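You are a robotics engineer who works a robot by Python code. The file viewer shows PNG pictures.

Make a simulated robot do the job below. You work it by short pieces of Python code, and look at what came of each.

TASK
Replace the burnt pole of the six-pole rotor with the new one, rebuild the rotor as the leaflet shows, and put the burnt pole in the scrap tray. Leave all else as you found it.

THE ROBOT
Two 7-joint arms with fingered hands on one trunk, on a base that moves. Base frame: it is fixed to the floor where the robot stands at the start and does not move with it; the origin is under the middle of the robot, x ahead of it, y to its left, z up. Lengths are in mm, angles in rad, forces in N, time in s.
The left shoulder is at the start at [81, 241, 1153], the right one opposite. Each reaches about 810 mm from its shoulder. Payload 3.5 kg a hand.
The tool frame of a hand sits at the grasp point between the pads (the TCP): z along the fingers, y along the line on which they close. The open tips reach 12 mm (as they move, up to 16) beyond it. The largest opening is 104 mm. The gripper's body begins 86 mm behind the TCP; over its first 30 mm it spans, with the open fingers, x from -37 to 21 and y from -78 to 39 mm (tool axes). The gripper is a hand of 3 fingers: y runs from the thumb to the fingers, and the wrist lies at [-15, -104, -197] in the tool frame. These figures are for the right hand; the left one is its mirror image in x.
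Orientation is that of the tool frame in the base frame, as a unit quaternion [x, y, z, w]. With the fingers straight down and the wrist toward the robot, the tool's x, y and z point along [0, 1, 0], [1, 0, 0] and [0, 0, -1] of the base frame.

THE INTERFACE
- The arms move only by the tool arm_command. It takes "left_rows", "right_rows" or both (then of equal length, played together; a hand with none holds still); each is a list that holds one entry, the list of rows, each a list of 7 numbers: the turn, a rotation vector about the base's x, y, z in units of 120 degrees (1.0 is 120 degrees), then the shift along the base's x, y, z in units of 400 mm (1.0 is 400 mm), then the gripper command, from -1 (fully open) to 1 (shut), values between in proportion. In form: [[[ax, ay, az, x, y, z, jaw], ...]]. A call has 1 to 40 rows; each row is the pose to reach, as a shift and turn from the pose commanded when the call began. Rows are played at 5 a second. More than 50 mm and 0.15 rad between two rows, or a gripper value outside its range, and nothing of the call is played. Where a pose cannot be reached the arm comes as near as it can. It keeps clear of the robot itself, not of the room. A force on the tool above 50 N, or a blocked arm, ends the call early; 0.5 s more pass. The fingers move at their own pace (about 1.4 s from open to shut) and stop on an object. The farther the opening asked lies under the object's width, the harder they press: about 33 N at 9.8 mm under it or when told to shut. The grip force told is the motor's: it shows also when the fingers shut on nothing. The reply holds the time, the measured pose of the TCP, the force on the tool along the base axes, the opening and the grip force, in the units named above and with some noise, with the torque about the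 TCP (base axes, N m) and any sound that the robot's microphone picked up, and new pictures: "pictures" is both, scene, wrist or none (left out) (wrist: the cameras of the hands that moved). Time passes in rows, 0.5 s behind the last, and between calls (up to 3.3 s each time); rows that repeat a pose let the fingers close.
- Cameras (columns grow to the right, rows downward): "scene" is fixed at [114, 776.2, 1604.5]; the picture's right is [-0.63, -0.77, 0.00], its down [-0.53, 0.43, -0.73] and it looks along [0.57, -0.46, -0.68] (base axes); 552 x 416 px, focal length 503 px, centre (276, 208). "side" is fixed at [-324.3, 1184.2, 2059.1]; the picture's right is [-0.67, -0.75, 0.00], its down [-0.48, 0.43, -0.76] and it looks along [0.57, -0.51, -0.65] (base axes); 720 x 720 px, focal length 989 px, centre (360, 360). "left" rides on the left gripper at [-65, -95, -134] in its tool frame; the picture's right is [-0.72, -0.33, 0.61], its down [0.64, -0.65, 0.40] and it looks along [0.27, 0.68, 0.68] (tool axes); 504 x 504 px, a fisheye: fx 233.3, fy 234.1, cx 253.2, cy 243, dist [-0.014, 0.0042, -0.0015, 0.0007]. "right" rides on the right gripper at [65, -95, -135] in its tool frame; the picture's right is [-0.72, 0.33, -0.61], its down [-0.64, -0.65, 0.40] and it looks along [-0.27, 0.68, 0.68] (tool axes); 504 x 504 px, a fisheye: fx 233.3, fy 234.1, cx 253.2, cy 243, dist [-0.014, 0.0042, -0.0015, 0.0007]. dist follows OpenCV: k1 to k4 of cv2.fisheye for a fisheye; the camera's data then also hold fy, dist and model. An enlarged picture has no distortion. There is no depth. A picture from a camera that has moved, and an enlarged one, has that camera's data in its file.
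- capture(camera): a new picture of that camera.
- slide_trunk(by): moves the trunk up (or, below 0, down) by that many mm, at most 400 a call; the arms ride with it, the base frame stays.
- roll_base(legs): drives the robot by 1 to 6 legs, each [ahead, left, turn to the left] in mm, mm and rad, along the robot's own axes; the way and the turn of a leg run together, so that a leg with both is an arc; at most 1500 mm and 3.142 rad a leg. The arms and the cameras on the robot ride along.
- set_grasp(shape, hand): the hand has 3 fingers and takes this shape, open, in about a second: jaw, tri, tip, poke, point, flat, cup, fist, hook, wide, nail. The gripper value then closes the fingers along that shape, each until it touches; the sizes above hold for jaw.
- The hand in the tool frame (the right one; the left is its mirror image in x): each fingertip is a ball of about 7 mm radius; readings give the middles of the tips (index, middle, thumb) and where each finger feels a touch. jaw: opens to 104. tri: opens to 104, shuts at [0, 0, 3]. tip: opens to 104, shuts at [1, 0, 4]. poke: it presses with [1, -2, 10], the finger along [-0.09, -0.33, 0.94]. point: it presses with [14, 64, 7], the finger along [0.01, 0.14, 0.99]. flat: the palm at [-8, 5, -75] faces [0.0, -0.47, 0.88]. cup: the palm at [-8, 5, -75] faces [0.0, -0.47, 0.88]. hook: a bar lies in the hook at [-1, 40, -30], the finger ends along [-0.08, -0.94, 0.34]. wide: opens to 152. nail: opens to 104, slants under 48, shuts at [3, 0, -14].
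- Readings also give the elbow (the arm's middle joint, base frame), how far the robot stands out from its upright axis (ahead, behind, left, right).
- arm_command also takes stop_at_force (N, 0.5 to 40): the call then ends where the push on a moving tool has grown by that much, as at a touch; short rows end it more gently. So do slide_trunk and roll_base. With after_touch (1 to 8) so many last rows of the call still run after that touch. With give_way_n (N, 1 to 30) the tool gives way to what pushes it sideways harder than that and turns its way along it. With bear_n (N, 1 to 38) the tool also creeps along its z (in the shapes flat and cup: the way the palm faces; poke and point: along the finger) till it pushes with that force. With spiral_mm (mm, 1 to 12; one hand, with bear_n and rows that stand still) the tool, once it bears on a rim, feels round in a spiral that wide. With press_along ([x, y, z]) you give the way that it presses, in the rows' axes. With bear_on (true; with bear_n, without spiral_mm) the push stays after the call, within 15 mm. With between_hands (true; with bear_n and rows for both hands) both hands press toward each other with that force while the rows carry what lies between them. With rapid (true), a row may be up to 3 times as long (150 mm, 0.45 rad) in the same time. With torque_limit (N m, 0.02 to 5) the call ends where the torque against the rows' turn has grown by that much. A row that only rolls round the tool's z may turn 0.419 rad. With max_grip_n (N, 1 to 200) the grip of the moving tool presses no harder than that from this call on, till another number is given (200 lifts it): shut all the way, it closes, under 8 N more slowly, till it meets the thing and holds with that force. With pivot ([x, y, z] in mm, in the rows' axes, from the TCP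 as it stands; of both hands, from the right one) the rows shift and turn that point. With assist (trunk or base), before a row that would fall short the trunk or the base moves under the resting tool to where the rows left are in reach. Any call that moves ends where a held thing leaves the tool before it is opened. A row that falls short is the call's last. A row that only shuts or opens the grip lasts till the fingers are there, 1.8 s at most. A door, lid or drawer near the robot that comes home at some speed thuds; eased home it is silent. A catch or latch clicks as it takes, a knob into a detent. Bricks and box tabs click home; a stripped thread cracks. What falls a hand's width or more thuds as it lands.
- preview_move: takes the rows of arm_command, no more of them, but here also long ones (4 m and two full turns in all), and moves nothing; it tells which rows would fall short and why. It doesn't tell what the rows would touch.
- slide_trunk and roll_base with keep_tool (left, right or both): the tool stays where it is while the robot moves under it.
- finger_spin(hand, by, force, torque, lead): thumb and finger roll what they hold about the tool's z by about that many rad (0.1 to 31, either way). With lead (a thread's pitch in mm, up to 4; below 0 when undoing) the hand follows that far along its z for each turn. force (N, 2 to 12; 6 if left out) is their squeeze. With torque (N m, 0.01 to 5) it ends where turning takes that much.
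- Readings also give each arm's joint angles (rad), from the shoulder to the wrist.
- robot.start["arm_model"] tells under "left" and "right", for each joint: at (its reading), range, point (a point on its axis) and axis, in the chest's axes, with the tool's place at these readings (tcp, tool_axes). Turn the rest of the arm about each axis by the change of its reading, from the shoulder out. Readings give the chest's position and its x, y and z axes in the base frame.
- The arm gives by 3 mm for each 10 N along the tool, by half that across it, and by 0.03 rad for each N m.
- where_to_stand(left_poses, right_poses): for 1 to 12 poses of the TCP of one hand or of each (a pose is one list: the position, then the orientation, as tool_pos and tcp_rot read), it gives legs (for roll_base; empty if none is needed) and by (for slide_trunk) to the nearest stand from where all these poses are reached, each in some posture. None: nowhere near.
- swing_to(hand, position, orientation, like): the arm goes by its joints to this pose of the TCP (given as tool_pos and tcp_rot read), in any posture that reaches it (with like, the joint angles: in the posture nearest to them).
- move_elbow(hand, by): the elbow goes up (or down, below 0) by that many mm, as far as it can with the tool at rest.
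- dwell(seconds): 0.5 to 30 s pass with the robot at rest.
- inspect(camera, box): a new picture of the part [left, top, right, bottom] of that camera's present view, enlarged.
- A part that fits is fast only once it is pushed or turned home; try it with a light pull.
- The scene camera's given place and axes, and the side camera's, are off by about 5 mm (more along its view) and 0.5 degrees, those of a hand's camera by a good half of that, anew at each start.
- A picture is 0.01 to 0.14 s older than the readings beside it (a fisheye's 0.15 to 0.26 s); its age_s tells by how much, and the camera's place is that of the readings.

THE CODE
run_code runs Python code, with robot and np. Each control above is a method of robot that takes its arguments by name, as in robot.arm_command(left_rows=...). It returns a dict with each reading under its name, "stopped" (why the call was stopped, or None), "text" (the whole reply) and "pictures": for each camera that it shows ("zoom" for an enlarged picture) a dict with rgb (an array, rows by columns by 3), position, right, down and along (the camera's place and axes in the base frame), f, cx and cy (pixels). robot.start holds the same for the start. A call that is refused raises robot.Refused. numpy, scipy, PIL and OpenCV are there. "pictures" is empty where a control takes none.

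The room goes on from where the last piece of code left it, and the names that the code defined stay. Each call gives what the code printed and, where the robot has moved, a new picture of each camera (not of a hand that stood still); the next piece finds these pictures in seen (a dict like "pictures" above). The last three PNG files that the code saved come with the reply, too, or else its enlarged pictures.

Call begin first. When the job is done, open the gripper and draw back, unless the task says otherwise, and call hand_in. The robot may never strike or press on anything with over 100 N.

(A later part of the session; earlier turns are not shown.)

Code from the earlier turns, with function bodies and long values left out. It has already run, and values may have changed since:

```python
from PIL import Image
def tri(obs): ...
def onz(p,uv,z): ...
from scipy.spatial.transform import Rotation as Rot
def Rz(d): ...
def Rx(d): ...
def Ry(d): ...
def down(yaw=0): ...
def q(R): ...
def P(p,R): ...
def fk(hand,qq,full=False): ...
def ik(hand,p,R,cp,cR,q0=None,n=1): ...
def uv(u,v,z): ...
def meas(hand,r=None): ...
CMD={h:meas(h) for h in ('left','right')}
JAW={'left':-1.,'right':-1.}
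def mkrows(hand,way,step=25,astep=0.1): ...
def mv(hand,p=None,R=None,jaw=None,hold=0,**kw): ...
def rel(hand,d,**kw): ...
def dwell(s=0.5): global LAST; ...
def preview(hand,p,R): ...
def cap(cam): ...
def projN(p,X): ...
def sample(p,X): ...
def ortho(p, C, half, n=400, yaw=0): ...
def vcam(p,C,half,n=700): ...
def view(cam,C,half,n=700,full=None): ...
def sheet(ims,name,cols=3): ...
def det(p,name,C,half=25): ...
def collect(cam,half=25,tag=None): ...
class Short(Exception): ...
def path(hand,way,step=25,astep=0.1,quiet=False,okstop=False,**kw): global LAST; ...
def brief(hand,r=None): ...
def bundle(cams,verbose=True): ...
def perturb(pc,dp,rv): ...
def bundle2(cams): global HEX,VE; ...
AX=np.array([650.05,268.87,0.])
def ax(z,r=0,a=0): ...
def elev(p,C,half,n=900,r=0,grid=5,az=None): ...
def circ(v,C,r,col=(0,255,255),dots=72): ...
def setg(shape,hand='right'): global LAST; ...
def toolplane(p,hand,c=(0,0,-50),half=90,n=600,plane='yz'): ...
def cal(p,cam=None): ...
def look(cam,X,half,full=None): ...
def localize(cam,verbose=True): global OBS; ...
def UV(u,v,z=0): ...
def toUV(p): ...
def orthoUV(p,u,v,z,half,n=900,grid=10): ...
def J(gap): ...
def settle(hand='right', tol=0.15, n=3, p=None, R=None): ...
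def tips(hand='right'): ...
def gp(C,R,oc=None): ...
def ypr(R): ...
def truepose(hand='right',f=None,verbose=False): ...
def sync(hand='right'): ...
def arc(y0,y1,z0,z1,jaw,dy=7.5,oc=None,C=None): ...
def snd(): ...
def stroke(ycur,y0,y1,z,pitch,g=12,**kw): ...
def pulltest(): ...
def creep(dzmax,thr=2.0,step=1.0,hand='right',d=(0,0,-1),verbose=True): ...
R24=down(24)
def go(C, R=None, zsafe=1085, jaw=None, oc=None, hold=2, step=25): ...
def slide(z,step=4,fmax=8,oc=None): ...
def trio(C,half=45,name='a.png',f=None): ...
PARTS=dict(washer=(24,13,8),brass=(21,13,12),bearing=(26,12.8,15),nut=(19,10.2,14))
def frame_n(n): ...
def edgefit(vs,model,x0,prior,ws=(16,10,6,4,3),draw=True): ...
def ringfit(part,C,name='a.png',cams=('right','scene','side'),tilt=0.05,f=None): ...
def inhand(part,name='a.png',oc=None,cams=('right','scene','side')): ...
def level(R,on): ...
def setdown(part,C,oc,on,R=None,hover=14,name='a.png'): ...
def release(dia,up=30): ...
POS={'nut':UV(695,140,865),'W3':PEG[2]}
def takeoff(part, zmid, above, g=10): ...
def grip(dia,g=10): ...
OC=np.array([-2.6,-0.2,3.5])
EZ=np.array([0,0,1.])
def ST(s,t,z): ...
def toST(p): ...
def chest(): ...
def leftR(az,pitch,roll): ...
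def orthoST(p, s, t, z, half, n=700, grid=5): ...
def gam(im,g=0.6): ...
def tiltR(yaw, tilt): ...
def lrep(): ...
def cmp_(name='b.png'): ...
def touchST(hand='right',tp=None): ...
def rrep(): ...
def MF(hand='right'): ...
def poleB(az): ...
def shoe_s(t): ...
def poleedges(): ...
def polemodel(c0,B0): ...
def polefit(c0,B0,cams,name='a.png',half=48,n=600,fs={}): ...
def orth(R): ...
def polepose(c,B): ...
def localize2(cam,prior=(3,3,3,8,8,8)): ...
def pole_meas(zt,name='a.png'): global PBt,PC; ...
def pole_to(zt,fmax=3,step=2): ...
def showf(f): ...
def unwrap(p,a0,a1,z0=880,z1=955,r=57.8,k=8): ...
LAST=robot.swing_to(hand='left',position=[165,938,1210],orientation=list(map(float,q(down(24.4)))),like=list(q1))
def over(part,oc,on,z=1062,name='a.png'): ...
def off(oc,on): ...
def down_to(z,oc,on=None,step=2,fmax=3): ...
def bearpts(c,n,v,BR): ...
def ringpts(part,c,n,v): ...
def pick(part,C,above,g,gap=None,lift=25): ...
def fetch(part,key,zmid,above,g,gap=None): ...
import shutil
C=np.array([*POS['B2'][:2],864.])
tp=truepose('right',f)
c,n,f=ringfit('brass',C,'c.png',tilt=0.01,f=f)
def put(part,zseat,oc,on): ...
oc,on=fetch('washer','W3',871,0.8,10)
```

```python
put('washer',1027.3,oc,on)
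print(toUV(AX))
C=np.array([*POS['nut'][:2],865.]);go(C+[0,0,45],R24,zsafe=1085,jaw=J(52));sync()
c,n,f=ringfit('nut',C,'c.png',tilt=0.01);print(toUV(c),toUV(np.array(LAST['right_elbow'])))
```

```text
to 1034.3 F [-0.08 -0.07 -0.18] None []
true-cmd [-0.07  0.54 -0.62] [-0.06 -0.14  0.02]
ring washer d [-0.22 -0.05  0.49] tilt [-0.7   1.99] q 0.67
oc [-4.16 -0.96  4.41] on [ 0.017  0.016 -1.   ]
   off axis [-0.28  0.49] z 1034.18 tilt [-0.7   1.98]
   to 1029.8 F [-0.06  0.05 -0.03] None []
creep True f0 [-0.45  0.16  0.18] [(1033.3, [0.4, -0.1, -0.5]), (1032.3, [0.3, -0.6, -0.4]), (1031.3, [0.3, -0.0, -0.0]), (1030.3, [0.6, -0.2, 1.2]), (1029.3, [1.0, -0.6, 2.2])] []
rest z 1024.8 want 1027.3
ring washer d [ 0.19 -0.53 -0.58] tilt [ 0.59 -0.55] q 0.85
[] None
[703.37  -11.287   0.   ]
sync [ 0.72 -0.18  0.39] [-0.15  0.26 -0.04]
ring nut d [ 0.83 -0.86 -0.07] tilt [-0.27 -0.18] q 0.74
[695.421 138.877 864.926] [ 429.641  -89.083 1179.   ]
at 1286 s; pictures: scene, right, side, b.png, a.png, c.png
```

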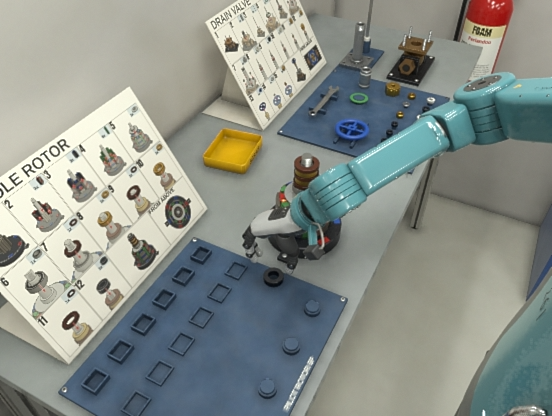

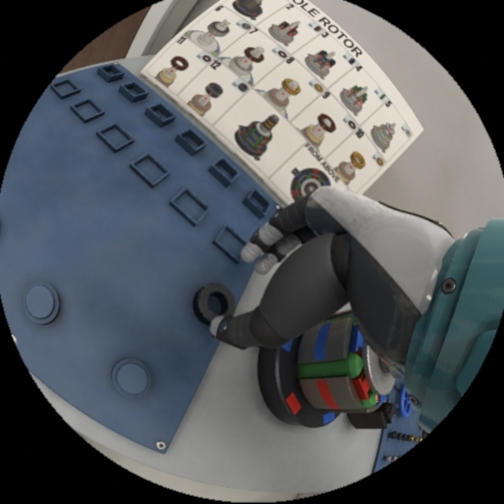

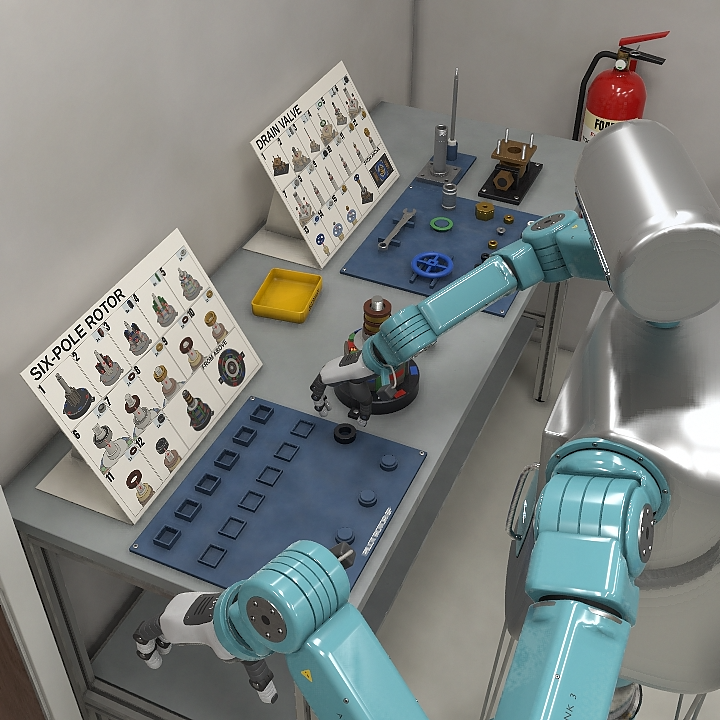

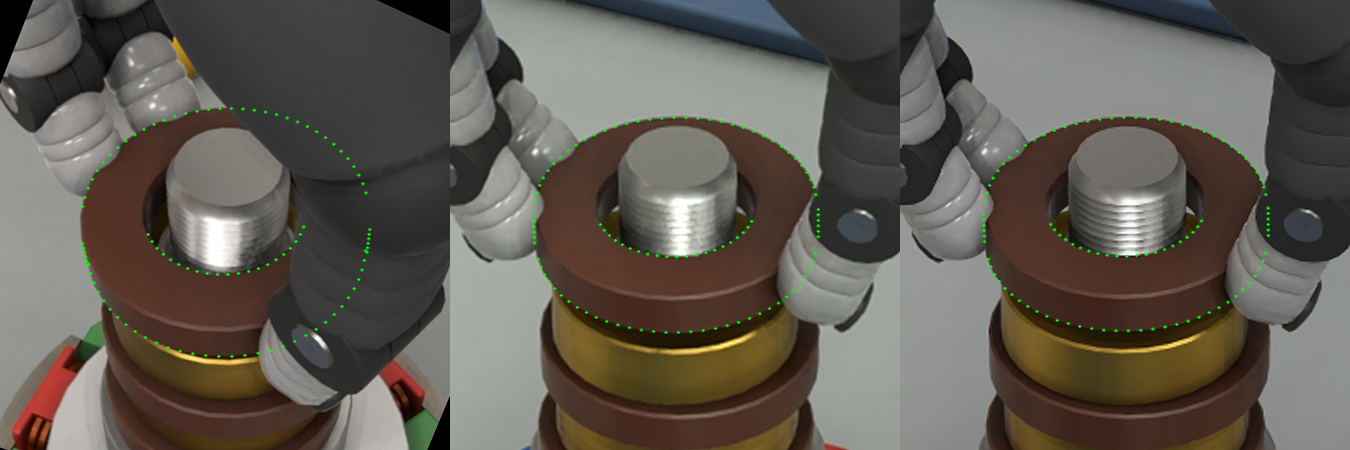

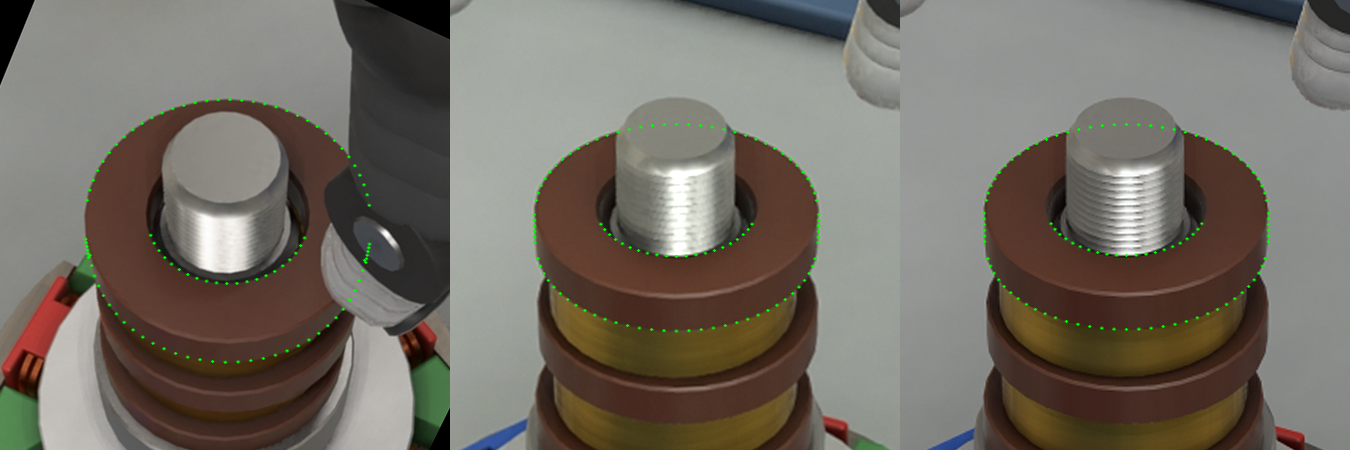

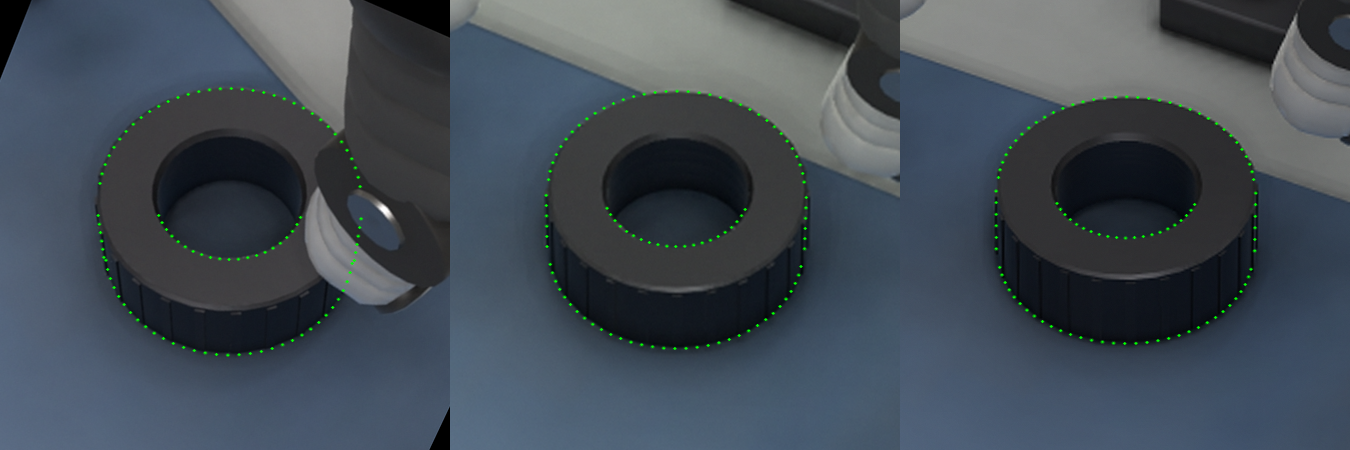

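```python
C[:2]=c[:2]
oc=pick('nut',C,1.8,12)
oc,on=inhand('nut','b.png',oc)
oc,on=over('nut',oc,on,1062)
for y in (90,-60): preview('right',gp(ax(1045),down(y),oc),down(y))
```

```text
t1291.8 right p[581.7 406.2 871.2] ypr[24.1 -0.3  0.2] F[0.5, 0.4, 0.6] mF[-0.13, 0.05, 0.55] M[0.03, -0.01, 0.01] gap51.4 grip0.1 stop:None
t1294.8 right p[581.8 406.2 871. ] ypr[24.1 -0.3  0.2] F[0.2, -0.5, 0.0] mF[0.04, 0.16, 0.18] M[0.0, -0.01, 0.0] gap31.2 grip8.3 stop:None
    right_touch: [[2.3, 17.4, 3.9], [-9.7, 17.0, 3.6], [0.7, -18.6, 2.8]]
   tips [[6.0, 21.2, 4.2], [-10.7, 23.4, 3.9], [-0.2, -24.0, 3.0]]
F [ 0.04 -0.07 -0.62] 29.6 []
true-cmd [-0.24 -0.4  -0.14] [ 0.25 -0.12  0.04]
ring nut d [ 0.2  -1.06 -0.28] tilt [0.57 0.18] q 0.52
oc [-4.25 -0.65  5.57] on [ 0.002  0.014 -1.   ]
true-cmd [-0.28  0.97 -0.18] [-0.1  -0.11  0.13]
ring nut d [0.04 0.25 0.35] tilt [ 0.23 -0.75] q 0.66
oc [-4.03 -0.5   5.22] on [-0.014  0.013 -1.   ]
   off axis [-0.22  1.22] z 1062.18 tilt [ 0.23 -0.75]
every row is in reach
right fingertips at the last pose, as now bent (base frame): [[640.0, 289.0, 1046.0], [657.0, 291.0, 1046.0], [646.0, 245.0, 1047.0]]
every row is in reach
right fingertips at the last pose, as now bent (base frame): [[669.0, 256.0, 1046.0], [655.0, 246.0, 1046.0], [642.0, 291.0, 1047.0]]
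at 1306 s; pictures: scene, right, side, b.png, a.png
```

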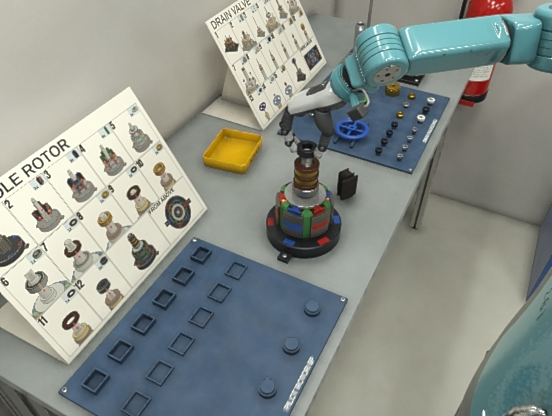

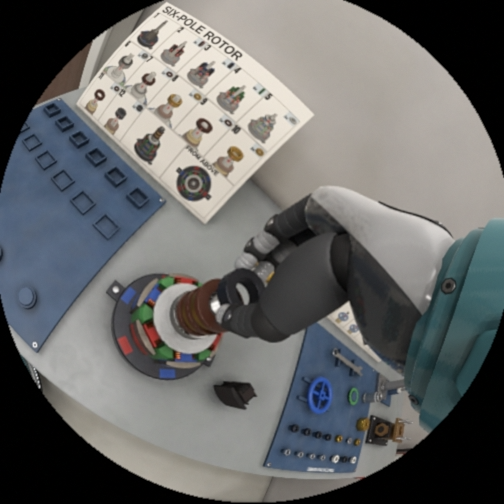

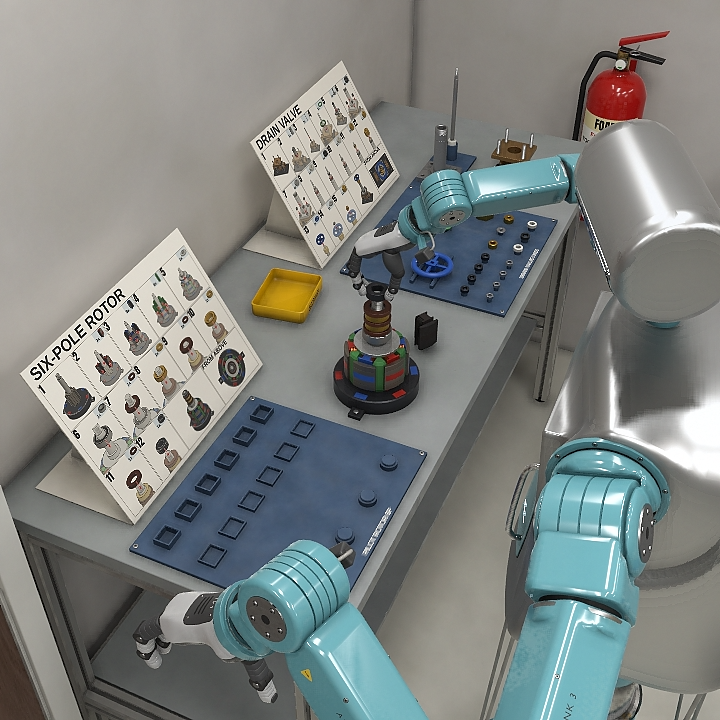

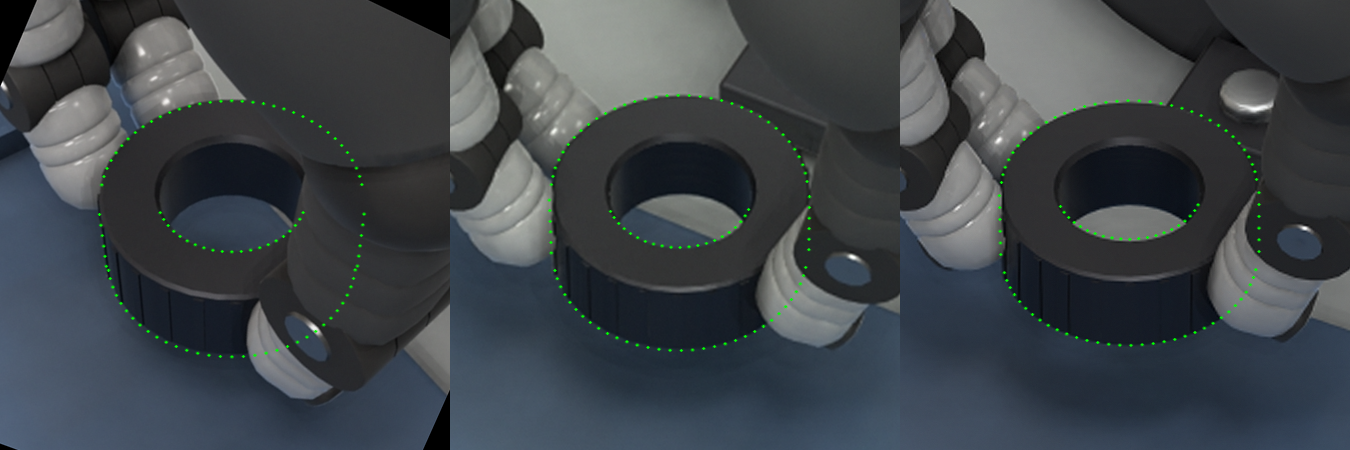

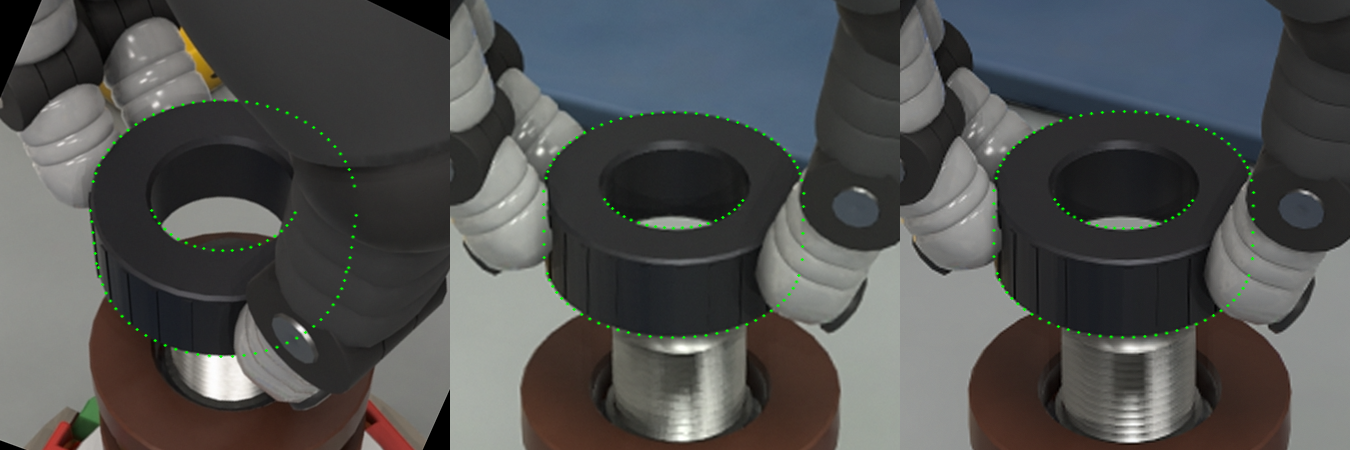

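```python
down_to(1057,oc,on,step=2)
oc2,on2=inhand('nut','b.png',oc);off(oc2,on2);oc=(oc+oc2)/2;on=(on+on2)/2
down_to(1055.5,oc,on,step=1)
hit=creep(13,thr=2.0);print('rest z',(CMD['right'][0]+CMD['right'][1]@oc)[2])
oc2,on2=inhand('nut','a.png',oc);off(oc2,on2)
```

```text
to 1057 F [ 0.    0.15 -0.4 ] None []
true-cmd [-0.62 -0.18 -0.15] [ 0.06  0.16 -0.01]
ring nut d [ 0.05 -0.3   0.06] tilt [ 0.1  -1.13] q 0.65
oc [-4.33 -0.57  5.16] on [-0.031  0.005 -1.   ]
   off axis [-0.58 -0.47] z 1056.91 tilt [ 0.1  -1.13]
   to 1055.5 F [ 0.2  -0.04 -0.92] None []
creep True f0 [ 0.08  0.07 -0.89] [(1059.6, [-0.1, 0.1, 0.1]), (1058.6, [0.4, 0.0, -0.3]), (1057.6, [-0.1, -0.3, -0.4]), (1056.6, [-0.3, 0.0, 0.3]), (1055.6, [-0.1, 0.1, 0.1]), (1054.6, [-0.3, 0.2, -0.3]), (1053.6, [-0.5, 0.5, 0.5]), (1052.6, [-0.4, -0.1, 0.4]), (1051.6, [-0.2, 0.3, 0.2]), (1050.6, [-0.5, -0.0, -0.0]), (1049.6, [-1.0, 0.6, -0.2]), (1048.6, [-0.7, 0.2, 0.3]), (1047.6, [-0.3, 0.1, 2.6])] []
rest z 1042.5
true-cmd [-0.18  0.04  2.03] [-0.38 -0.32 -0.  ]
ring nut d [-0.11  0.07  0.12] tilt [-0.04 -0.02] q 0.67
oc [-4.08 -0.61  5.07] on [-0.031  0.011 -0.999]
   off axis [-0.26  0.08] z 1044.69 tilt [-0.04 -0.02]
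at 1326 s; pictures: scene, right, side, b.png, a.png
```

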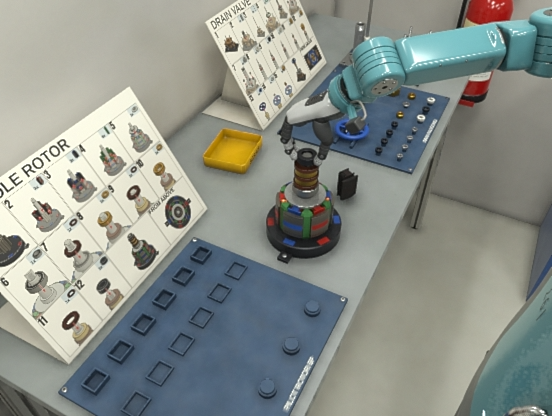

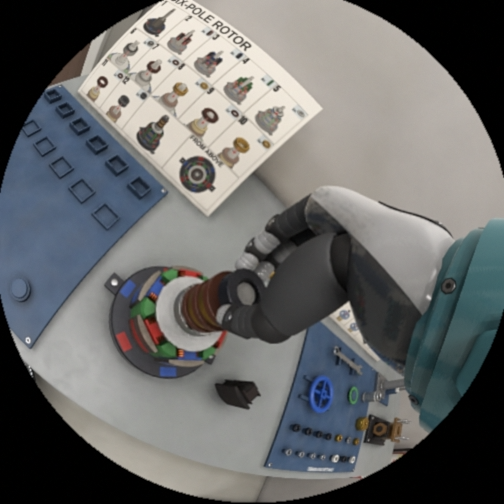

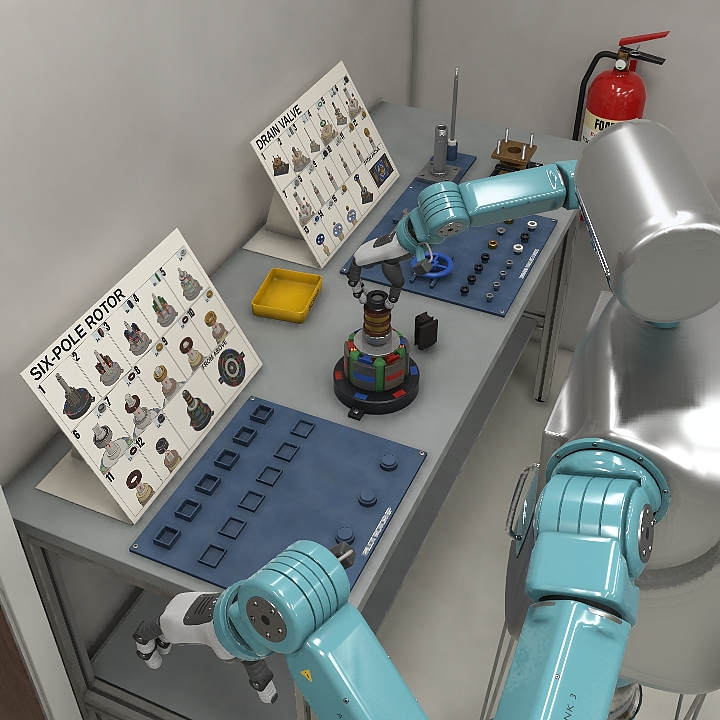

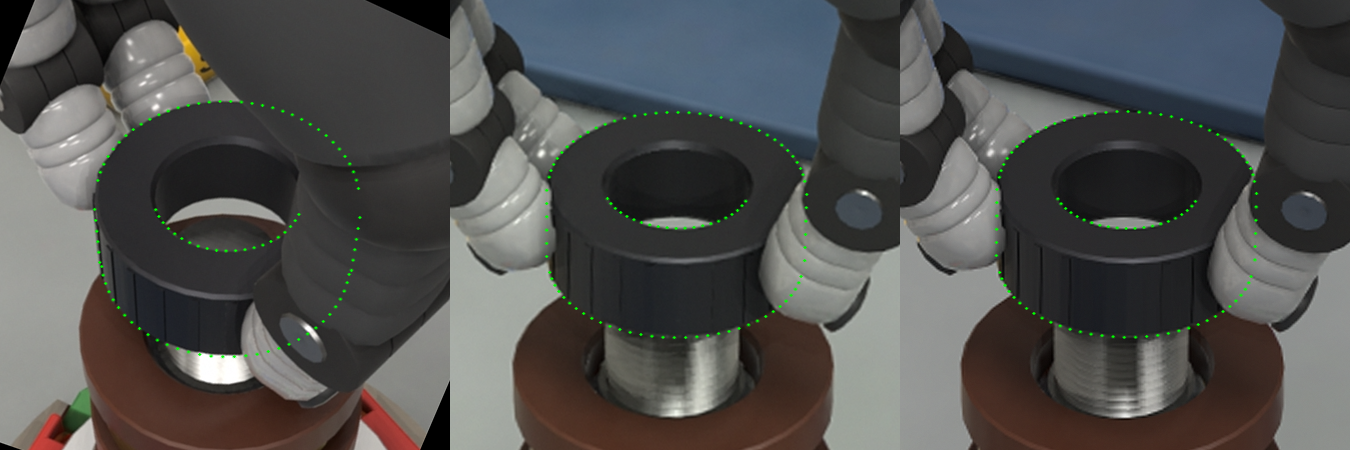

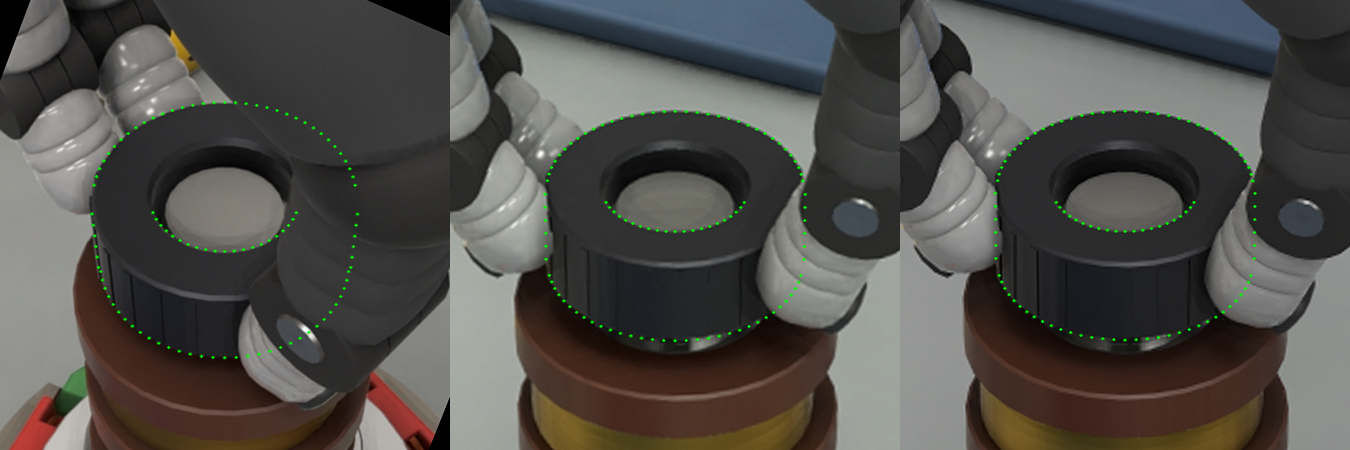

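```python
def turn(deg,pitch=1.5,dy=6,hold=3,**kw):
    p,R=CMD['right'];n=max(1,int(np.ceil(abs(deg)/dy)));w=[]
    for i in range(1,n+1):
        Q=Rot.from_euler('z',deg*i/n,degrees=True).as_matrix();w.append((AX+Q@(p-AX)+EZ*pitch*deg*i/n/360,Q@R,JAW['right'],1))
    r=path('right',w+[w[-1][:3]+(hold,)],quiet=True,**kw)
    R=CMD['right'][1];print(f"yaw {np.degrees(np.arctan2(R[1,1],R[0,1])):.1f} F{r.get('right_mean force')} M{r['right_moment']} gap{r['right_finger_gap']} g{r['right_grip_force']} stop {r['stopped']}",snd())
    return r
print(AX)
turn(-42,torque_limit=0.15);turn(-42,torque_limit=0.15)
f=localize('right',False);c,n,_=ringfit('nut',ax(1044.5),'a.png',f=f)
```

```text
[650.05 268.87   0.  ]
yaw -17.9 F[2.3, 1.81, 1.92] M[0.04, 0.04, 0.07] gap30.9 g12.3 stop None []
yaw -59.9 F[1.21, -0.47, 2.53] M[0.05, 0.03, 0.05] gap30.9 g11.9 stop None []
ring nut d [ 0.08 -0.11 -0.42] tilt [-0.08 -0.09] q 0.56
at 1333 s; pictures: scene, right, side, a.png
```

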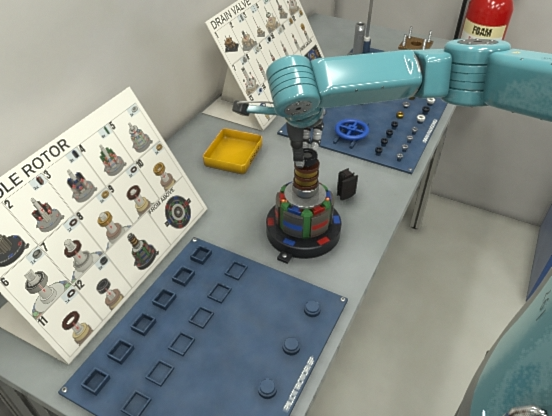

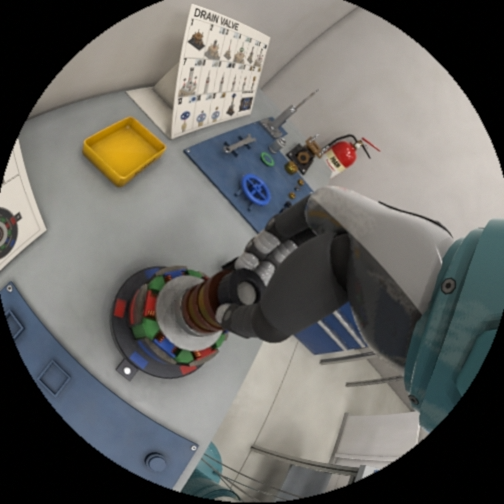

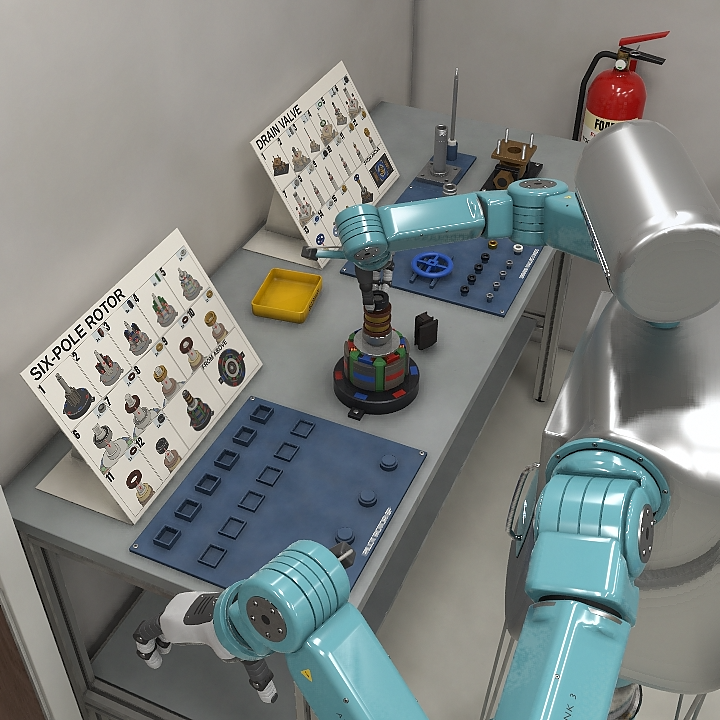

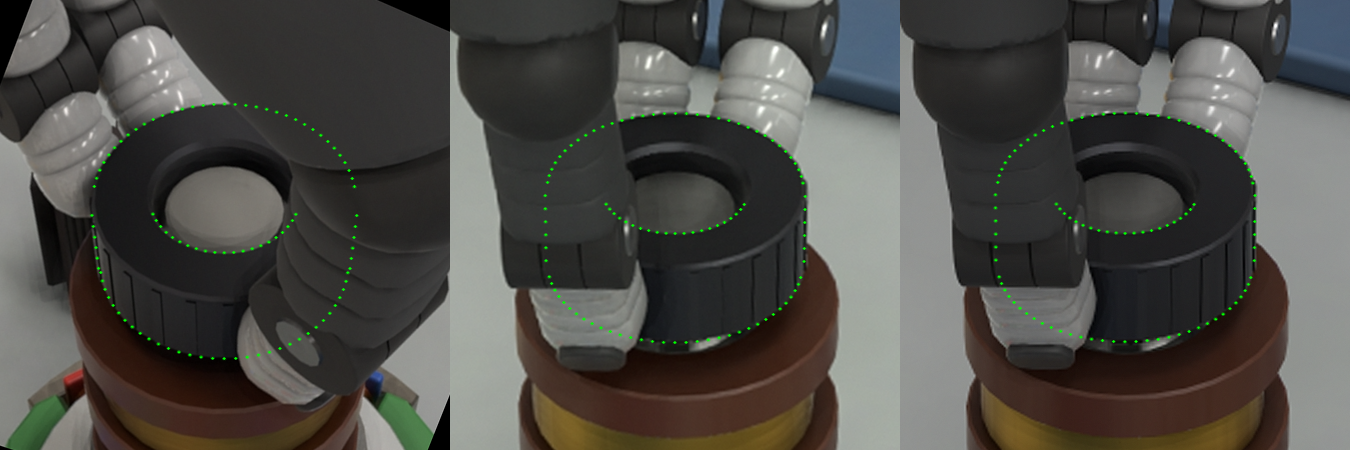

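```python
mv('right',jaw=J(52),hold=4,quiet=True);sync()
print(OC)
zb=1045.9
mv('right',gp(ax(zb),down(-60)),down(-60),hold=2,quiet=True)
for k in range(3):
    zb=stroke(-60,90,-60,zb,1.5,12,torque_limit=0.15)
    if LAST['stopped']: print(LAST['stopped']);break
c,n,_=ringfit('nut',ax(zb-1.7),'a.png',tilt=0.01);print(c[2])
```

```text
sync [-0.27  0.2  -1.6 ] [ 0.35 -0.18  0.  ]
[-2.6 -0.2  3.5]
z1045.28 F0[-0.2, -0.35, 0.07] F[-1.16, -1.01, 0.62] M[-0.09, 0.0, 0.04] gap30.7 g11.6 tips[[5.6, 20.8, 3.4], [-11.0, 21.6, 3.4], [0.1, -23.9, 3.1]] []
z1044.65 F0[-0.27, -0.87, -0.07] F[-1.76, -0.71, 0.14] M[-0.01, 0.0, 0.04] gap31.1 g11.7 tips[[6.2, 21.6, 4.1], [-10.9, 22.0, 3.5], [0.2, -24.3, 3.4]] []
z1044.03 F0[-0.21, -0.48, -0.09] F[-0.04, -0.76, 0.13] M[0.0, 0.0, 0.04] gap30.4 g11.8 tips[[6.3, 21.0, 4.1], [-10.6, 21.1, 3.8], [-1.4, -23.6, 3.4]] []
ring nut d [ 0.48 -0.32 -0.51] tilt [0.85 0.82] q 0.48
1041.8104908248154
at 1378 s; pictures: scene, side, a.png
```

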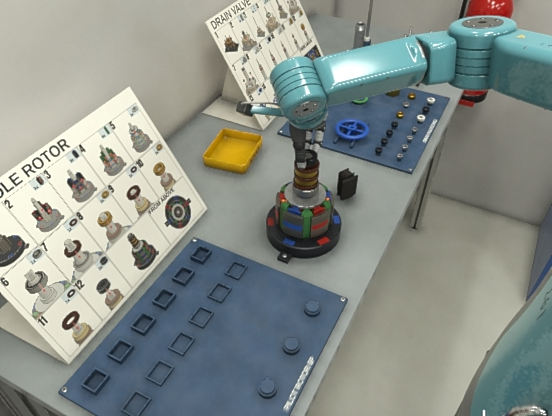

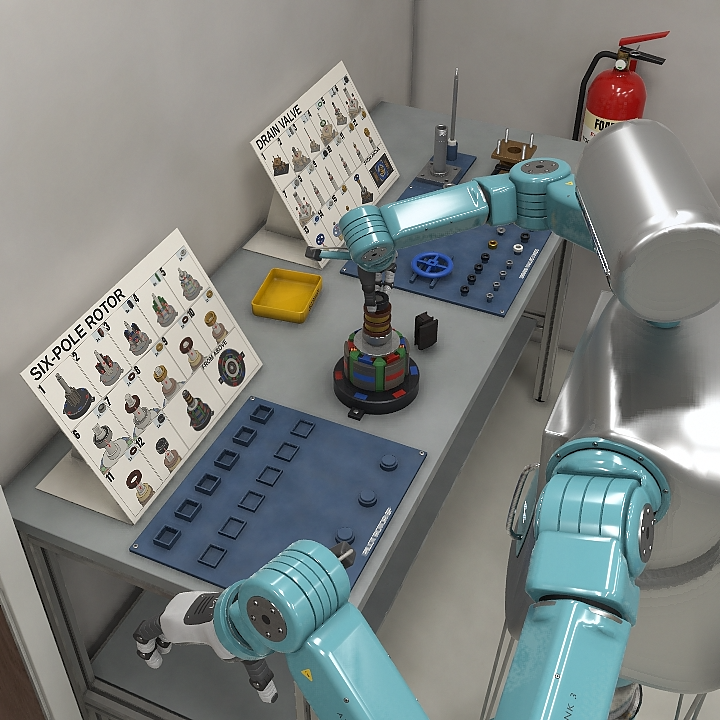

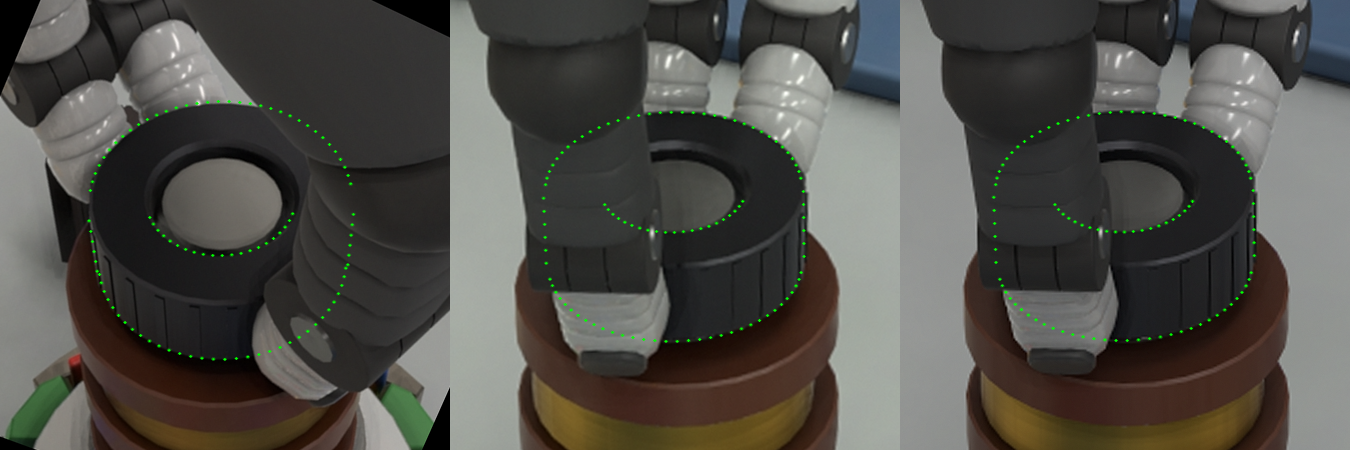

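```python
for k in range(4):
    zb=stroke(-60,90,-60,zb,1.5,12,torque_limit=0.12)
    if LAST['stopped']: print(LAST['stopped']);break
c,n,_=ringfit('nut',ax(zb-1.9),'a.png',tilt=0.01);print(c[2])
```

```text
z1043.40 F0[-0.31, -0.86, 0.22] F[0.64, -1.04, -0.47] M[-0.05, -0.03, 0.04] gap29.8 g12.4 tips[[5.6, 21.2, 3.4], [-10.9, 22.3, 3.9], [-1.2, -24.9, 3.1]] []
z1042.78 F0[-0.02, -0.01, 0.14] F[-1.81, -2.55, -0.22] M[0.0, -0.01, 0.06] gap30.2 g12.6 tips[[6.8, 19.4, 4.1], [-11.1, 21.0, 3.7], [-0.4, -25.3, 2.6]] []
z1042.15 F0[-0.58, -1.3, 0.0] F[-3.58, -1.78, 0.11] M[-0.03, -0.04, 0.05] gap30.5 g12.1 tips[[6.2, 21.4, 4.3], [-11.8, 21.5, 3.9], [-0.4, -24.3, 4.1]] []
z1041.53 F0[-0.68, -0.92, 0.1] F[0.48, -0.54, 0.18] M[-0.02, 0.0, 0.09] gap29.8 g12.0 tips[[6.8, 21.2, 3.6], [-11.6, 22.4, 4.4], [0.1, -24.3, 2.8]] []
ring nut d [-0.02 -0.1   0.32] tilt [-0.39 -0.79] q 0.6
1039.948470048668
at 1434 s; pictures: scene, side, a.png
```

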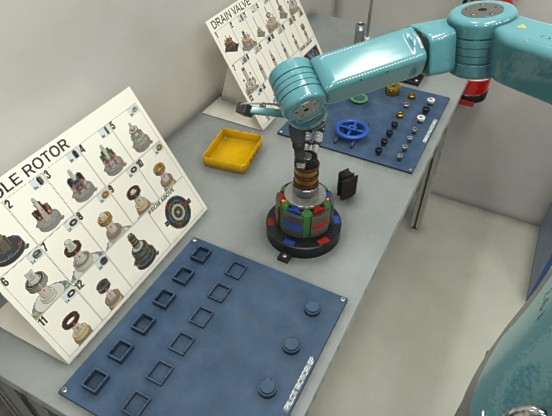

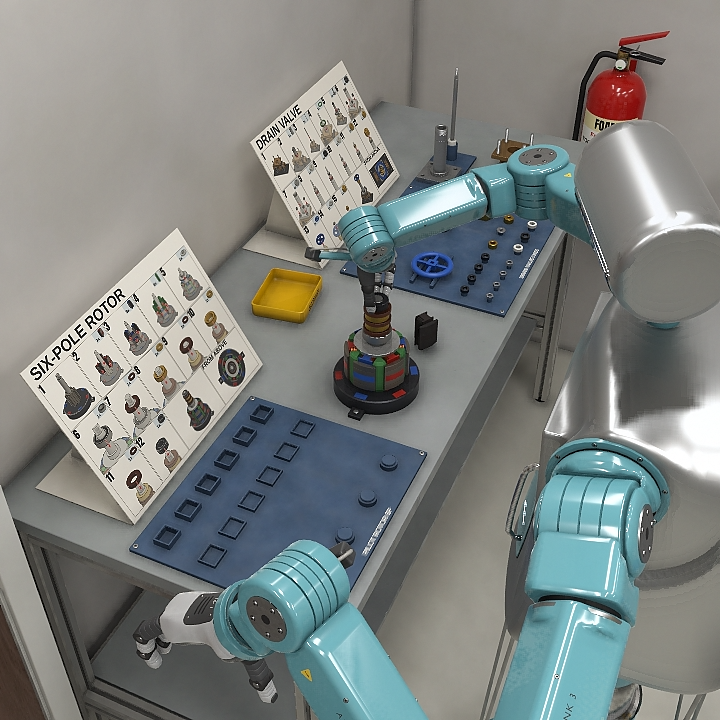

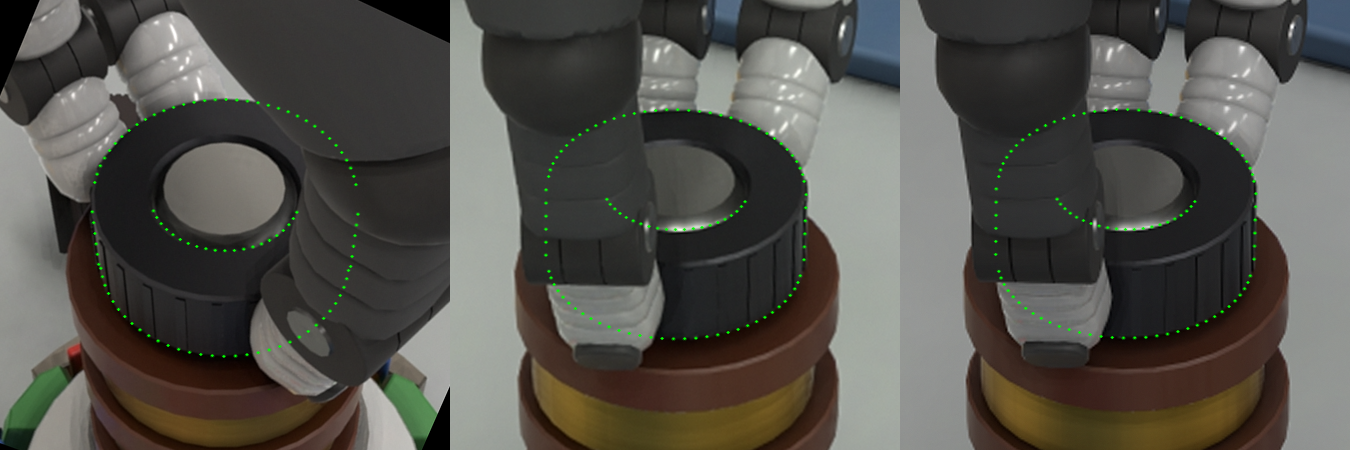

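```python
zb=1041.9
for k in range(3):
    zb=stroke(-60,90,-60,zb,1.5,12,torque_limit=0.12)
    if LAST['stopped']: print(LAST['stopped']);break
    if LAST['right_moment'][2]>0.14: break
print(LAST['text'][:900])
c,n,_=ringfit('nut',ax(1038.6),'a.png',tilt=0.01);print(c[2])
```

```text
z1041.28 F0[-0.37, -0.54, 0.16] F[-2.98, -1.9, 0.02] M[-0.02, 0.0, 0.03] gap30.1 g11.5 tips[[6.4, 20.7, 3.6], [-10.7, 20.6, 3.9], [0.3, -24.4, 3.3]] []
z1040.65 F0[-0.26, -1.2, 0.31] F[-0.84, 0.02, -0.06] M[-0.01, -0.03, 0.12] gap30.5 g12.2 tips[[6.4, 20.8, 4.4], [-10.2, 22.5, 3.8], [-0.4, -25.2, 3.8]] []
t1473.0 right p[ 647.1  269.8 1044.7] ypr[75.8 -0.2 -0.1] F[0.2, 0.3, -0.2] mFNone M[0.03, 0.03, 0.18] gap29.3 grip11.7 stop:stopped in row 3 (right hand): the torque grew by the amount asked; the commanded pose is now the measured one
    right_touch: [[5.0, 16.4, 4.1], [-10.2, 17.1, 4.2], [-1.9, -18.6, 2.6]] | stopped in row 3 (right hand): the torque grew by the amount asked; the commanded pose is now the measured one
z1040.03 F0[-0.11, -0.31, 0.03] FNone M[0.03, 0.03, 0.18] gap29.3 g11.7 tips[[6.2, 20.4, 4.0], [-11.4, 20.7, 3.9], [-1.6, -24.8, 3.2]] ['stopped in row 3 (right hand): the torque grew by the amount asked; the commanded pose is now the measured one']
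stopped in row 3 (right hand): the torque grew by the amount asked; the commanded pose is now the measured one
t: 1473.0
left_tool_pos: [165.8, 937.4, 1210.5]
left_tcp_rot: [0.541, 0.841, -0.001, 0.001]
left_force: [-0.3, -0.1, 0.0]
left_moment: [0.01, -0.03, 0.0]
left_finger_gap: 96.0
left_grip_force: 0.1
left_shape: jaw
left_fingertips: [[-5.6, 58.7, 2.0], [11.0, 59.8, 4.3], [0.1, -58.9, 2.1]]
left_joint angles: [-0.262, 1.166, 0.92, 2.201, 1.342, -1.646, 0.297]
left_elbow: [-150.3, 873.7, 1232.5]
right_tool_pos: [647.1, 269.8, 1044.7]
right_tcp_rot: [0.124, 0.992, 0.002, 0.001]
right_force: [0.2, 0.3, -0.2]
right_moment: [0.03, 0.03, 0.18]
right_finger_gap: 29.3
right_grip_force: 11.7
right_shape: jaw
right_fingertips: [[6.2, 20.4, 4.0], [-11.4, 20.7, 3.9], [-1.6, -24.8, 3.2]]
right_touch: [[5.0, 16.4, 4.1], [-10.2, 17.1, 4.2], [-1.9, -18.6, 2.6]]
right_joint angles: [1.477, 1.161, -1.665, 1.494, 1.977, -0.819, -0.775]
right_elbow: [421.5, -1.7, 1303.3]
right joints allow a turn about the tool
ring nut d [-0.05 -0.    0.16] tilt [ 0.61 -0.44] q 0.68
1038.75608718505
at 1474 s; pictures: scene, right, side, a.png
```

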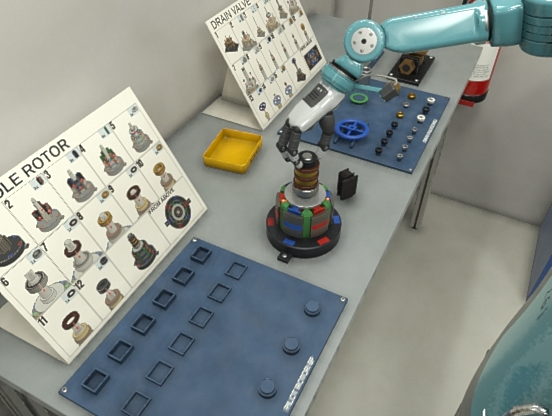

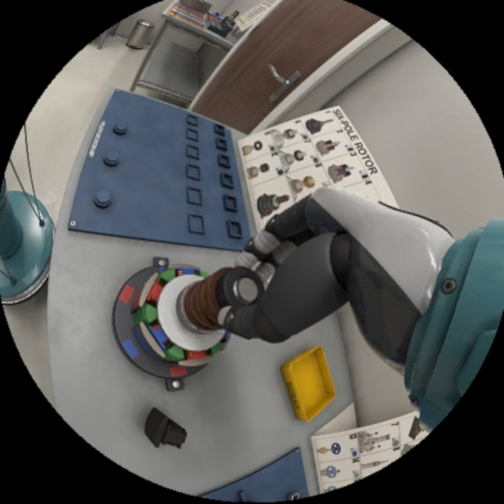

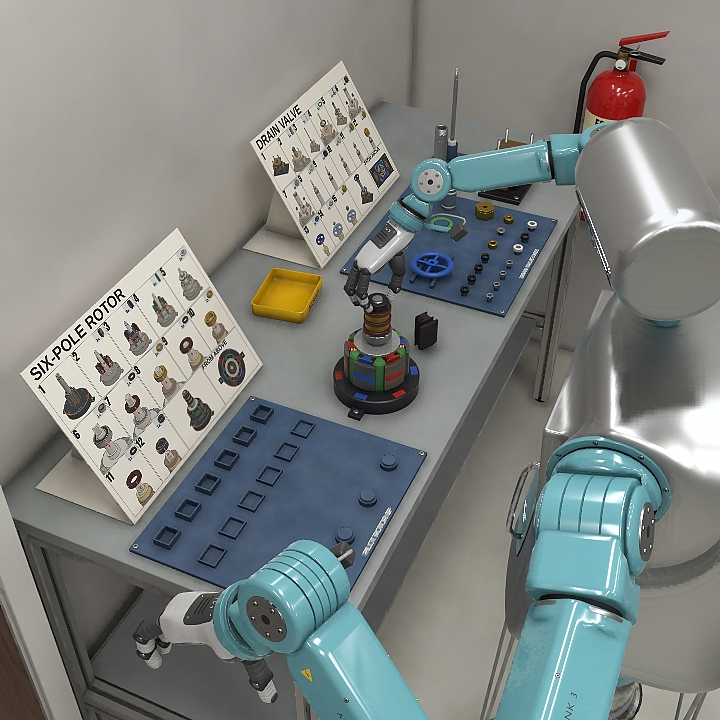

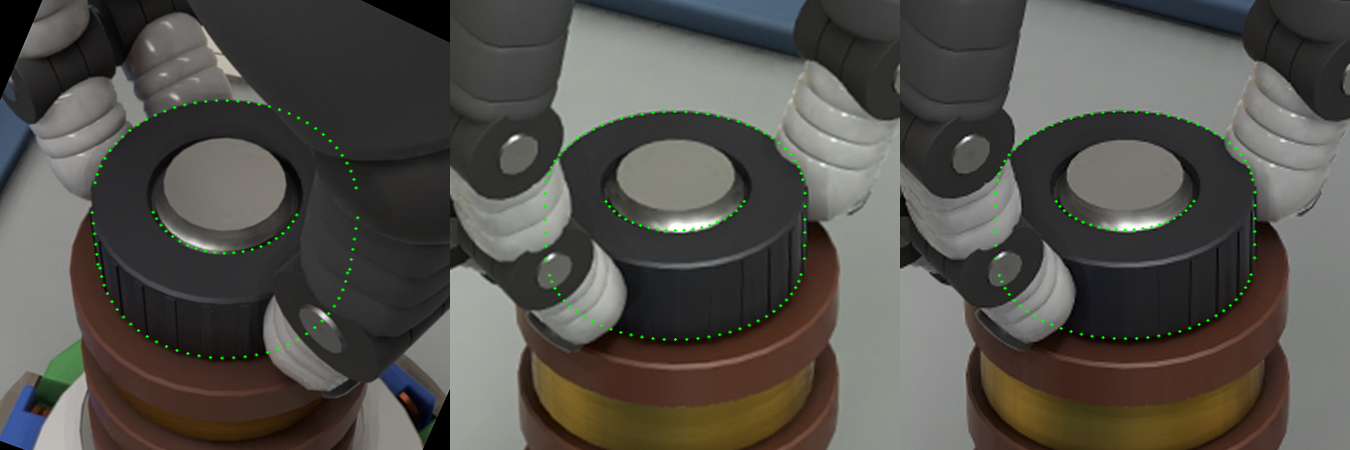

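```python
def MZ(n=5):
    m=[]
    for i in range(n): dwell(0.5);m.append(LAST['right_moment'][2])
    return np.mean(m)
mv('right',jaw=J(52),hold=4,quiet=True);sync()
mv('right',gp(ax(1040.4),down(70)),down(70),hold=3,quiet=True);m0=MZ();print('zero',m0)
mv('right',jaw=J(10),hold=6,max_grip_n=30);print('gripped',MZ(3)-m0)
tot=0
for k in range(14):
    turn(-2,dy=1,hold=2);tot+=2;m=MZ(3)-m0;print('   ',tot,round(m,3))
    if m>0.39: break
trio(ax(1036),32,'a.png');
```

```text
sync [ 0.95 -0.43 -0.87] [-0.08  0.01 -0.2 ]
zero 0.006
t1484.6 right p[ 645.7  269.4 1043.2] ypr[70.1 -0.1 -0.1] F[-2.7, -2.4, -0.3] mF[-1.19, -0.82, -0.18] M[0.03, 0.0, -0.03] gap27.1 grip30.2 stop:None
    right_touch: [[4.2, 16.6, 3.1], [-10.3, 16.4, 3.4], [-1.5, -19.1, 2.9]]
gripped 0.01066666666666667
yaw 68.0 F[-4.15, -1.24, -0.27] M[-0.01, -0.03, 0.03] gap26.0 g30.2 stop None []
    2 0.051
yaw 66.0 F[-3.91, -1.16, -0.38] M[-0.01, 0.0, 0.08] gap25.6 g29.9 stop None []
    4 0.087
yaw 64.0 F[-3.97, -1.29, -0.14] M[0.0, -0.01, 0.21] gap25.4 g29.8 stop None []
    6 0.214
yaw 62.0 F[-1.94, 0.55, 0.25] M[0.03, 0.07, 0.22] gap25.4 g29.8 stop None []
    8 0.241
yaw 60.0 F[-2.32, 1.84, 0.13] M[-0.01, 0.04, 0.26] gap25.4 g29.5 stop None []
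    10 0.291
yaw 58.0 F[-3.34, -0.21, 0.23] M[0.01, 0.01, 0.32] gap25.1 g29.9 stop None []
    12 0.297
yaw 56.0 F[-3.43, 0.68, 0.44] M[0.0, 0.02, 0.34] gap25.1 g30.2 stop None []
    14 0.307
yaw 54.0 F[-2.33, 2.21, 0.43] M[-0.04, 0.02, 0.32] gap25.1 g29.8 stop None []
    16 0.301
yaw 52.0 F[-3.65, 0.75, -0.09] M[0.02, 0.02, 0.35] gap25.1 g30.1 stop None []
    18 0.317
yaw 50.0 F[-5.32, 1.63, -0.34] M[0.04, 0.04, 0.35] gap24.7 g30.1 stop None []
    20 0.314
yaw 48.0 F[-4.82, 1.9, 0.34] M[0.02, 0.04, 0.31] gap24.6 g29.5 stop None []
    22 0.317
yaw 46.0 F[-4.9, 1.93, -0.08] M[0.04, 0.03, 0.35] gap24.6 g30.0 stop None []
    24 0.347
yaw 44.0 F[-4.36, 1.98, 0.2] M[0.03, 0.05, 0.45] gap25.2 g30.0 stop None []
    26 0.431
at 1520 s; pictures: scene, right, side, a.png
```

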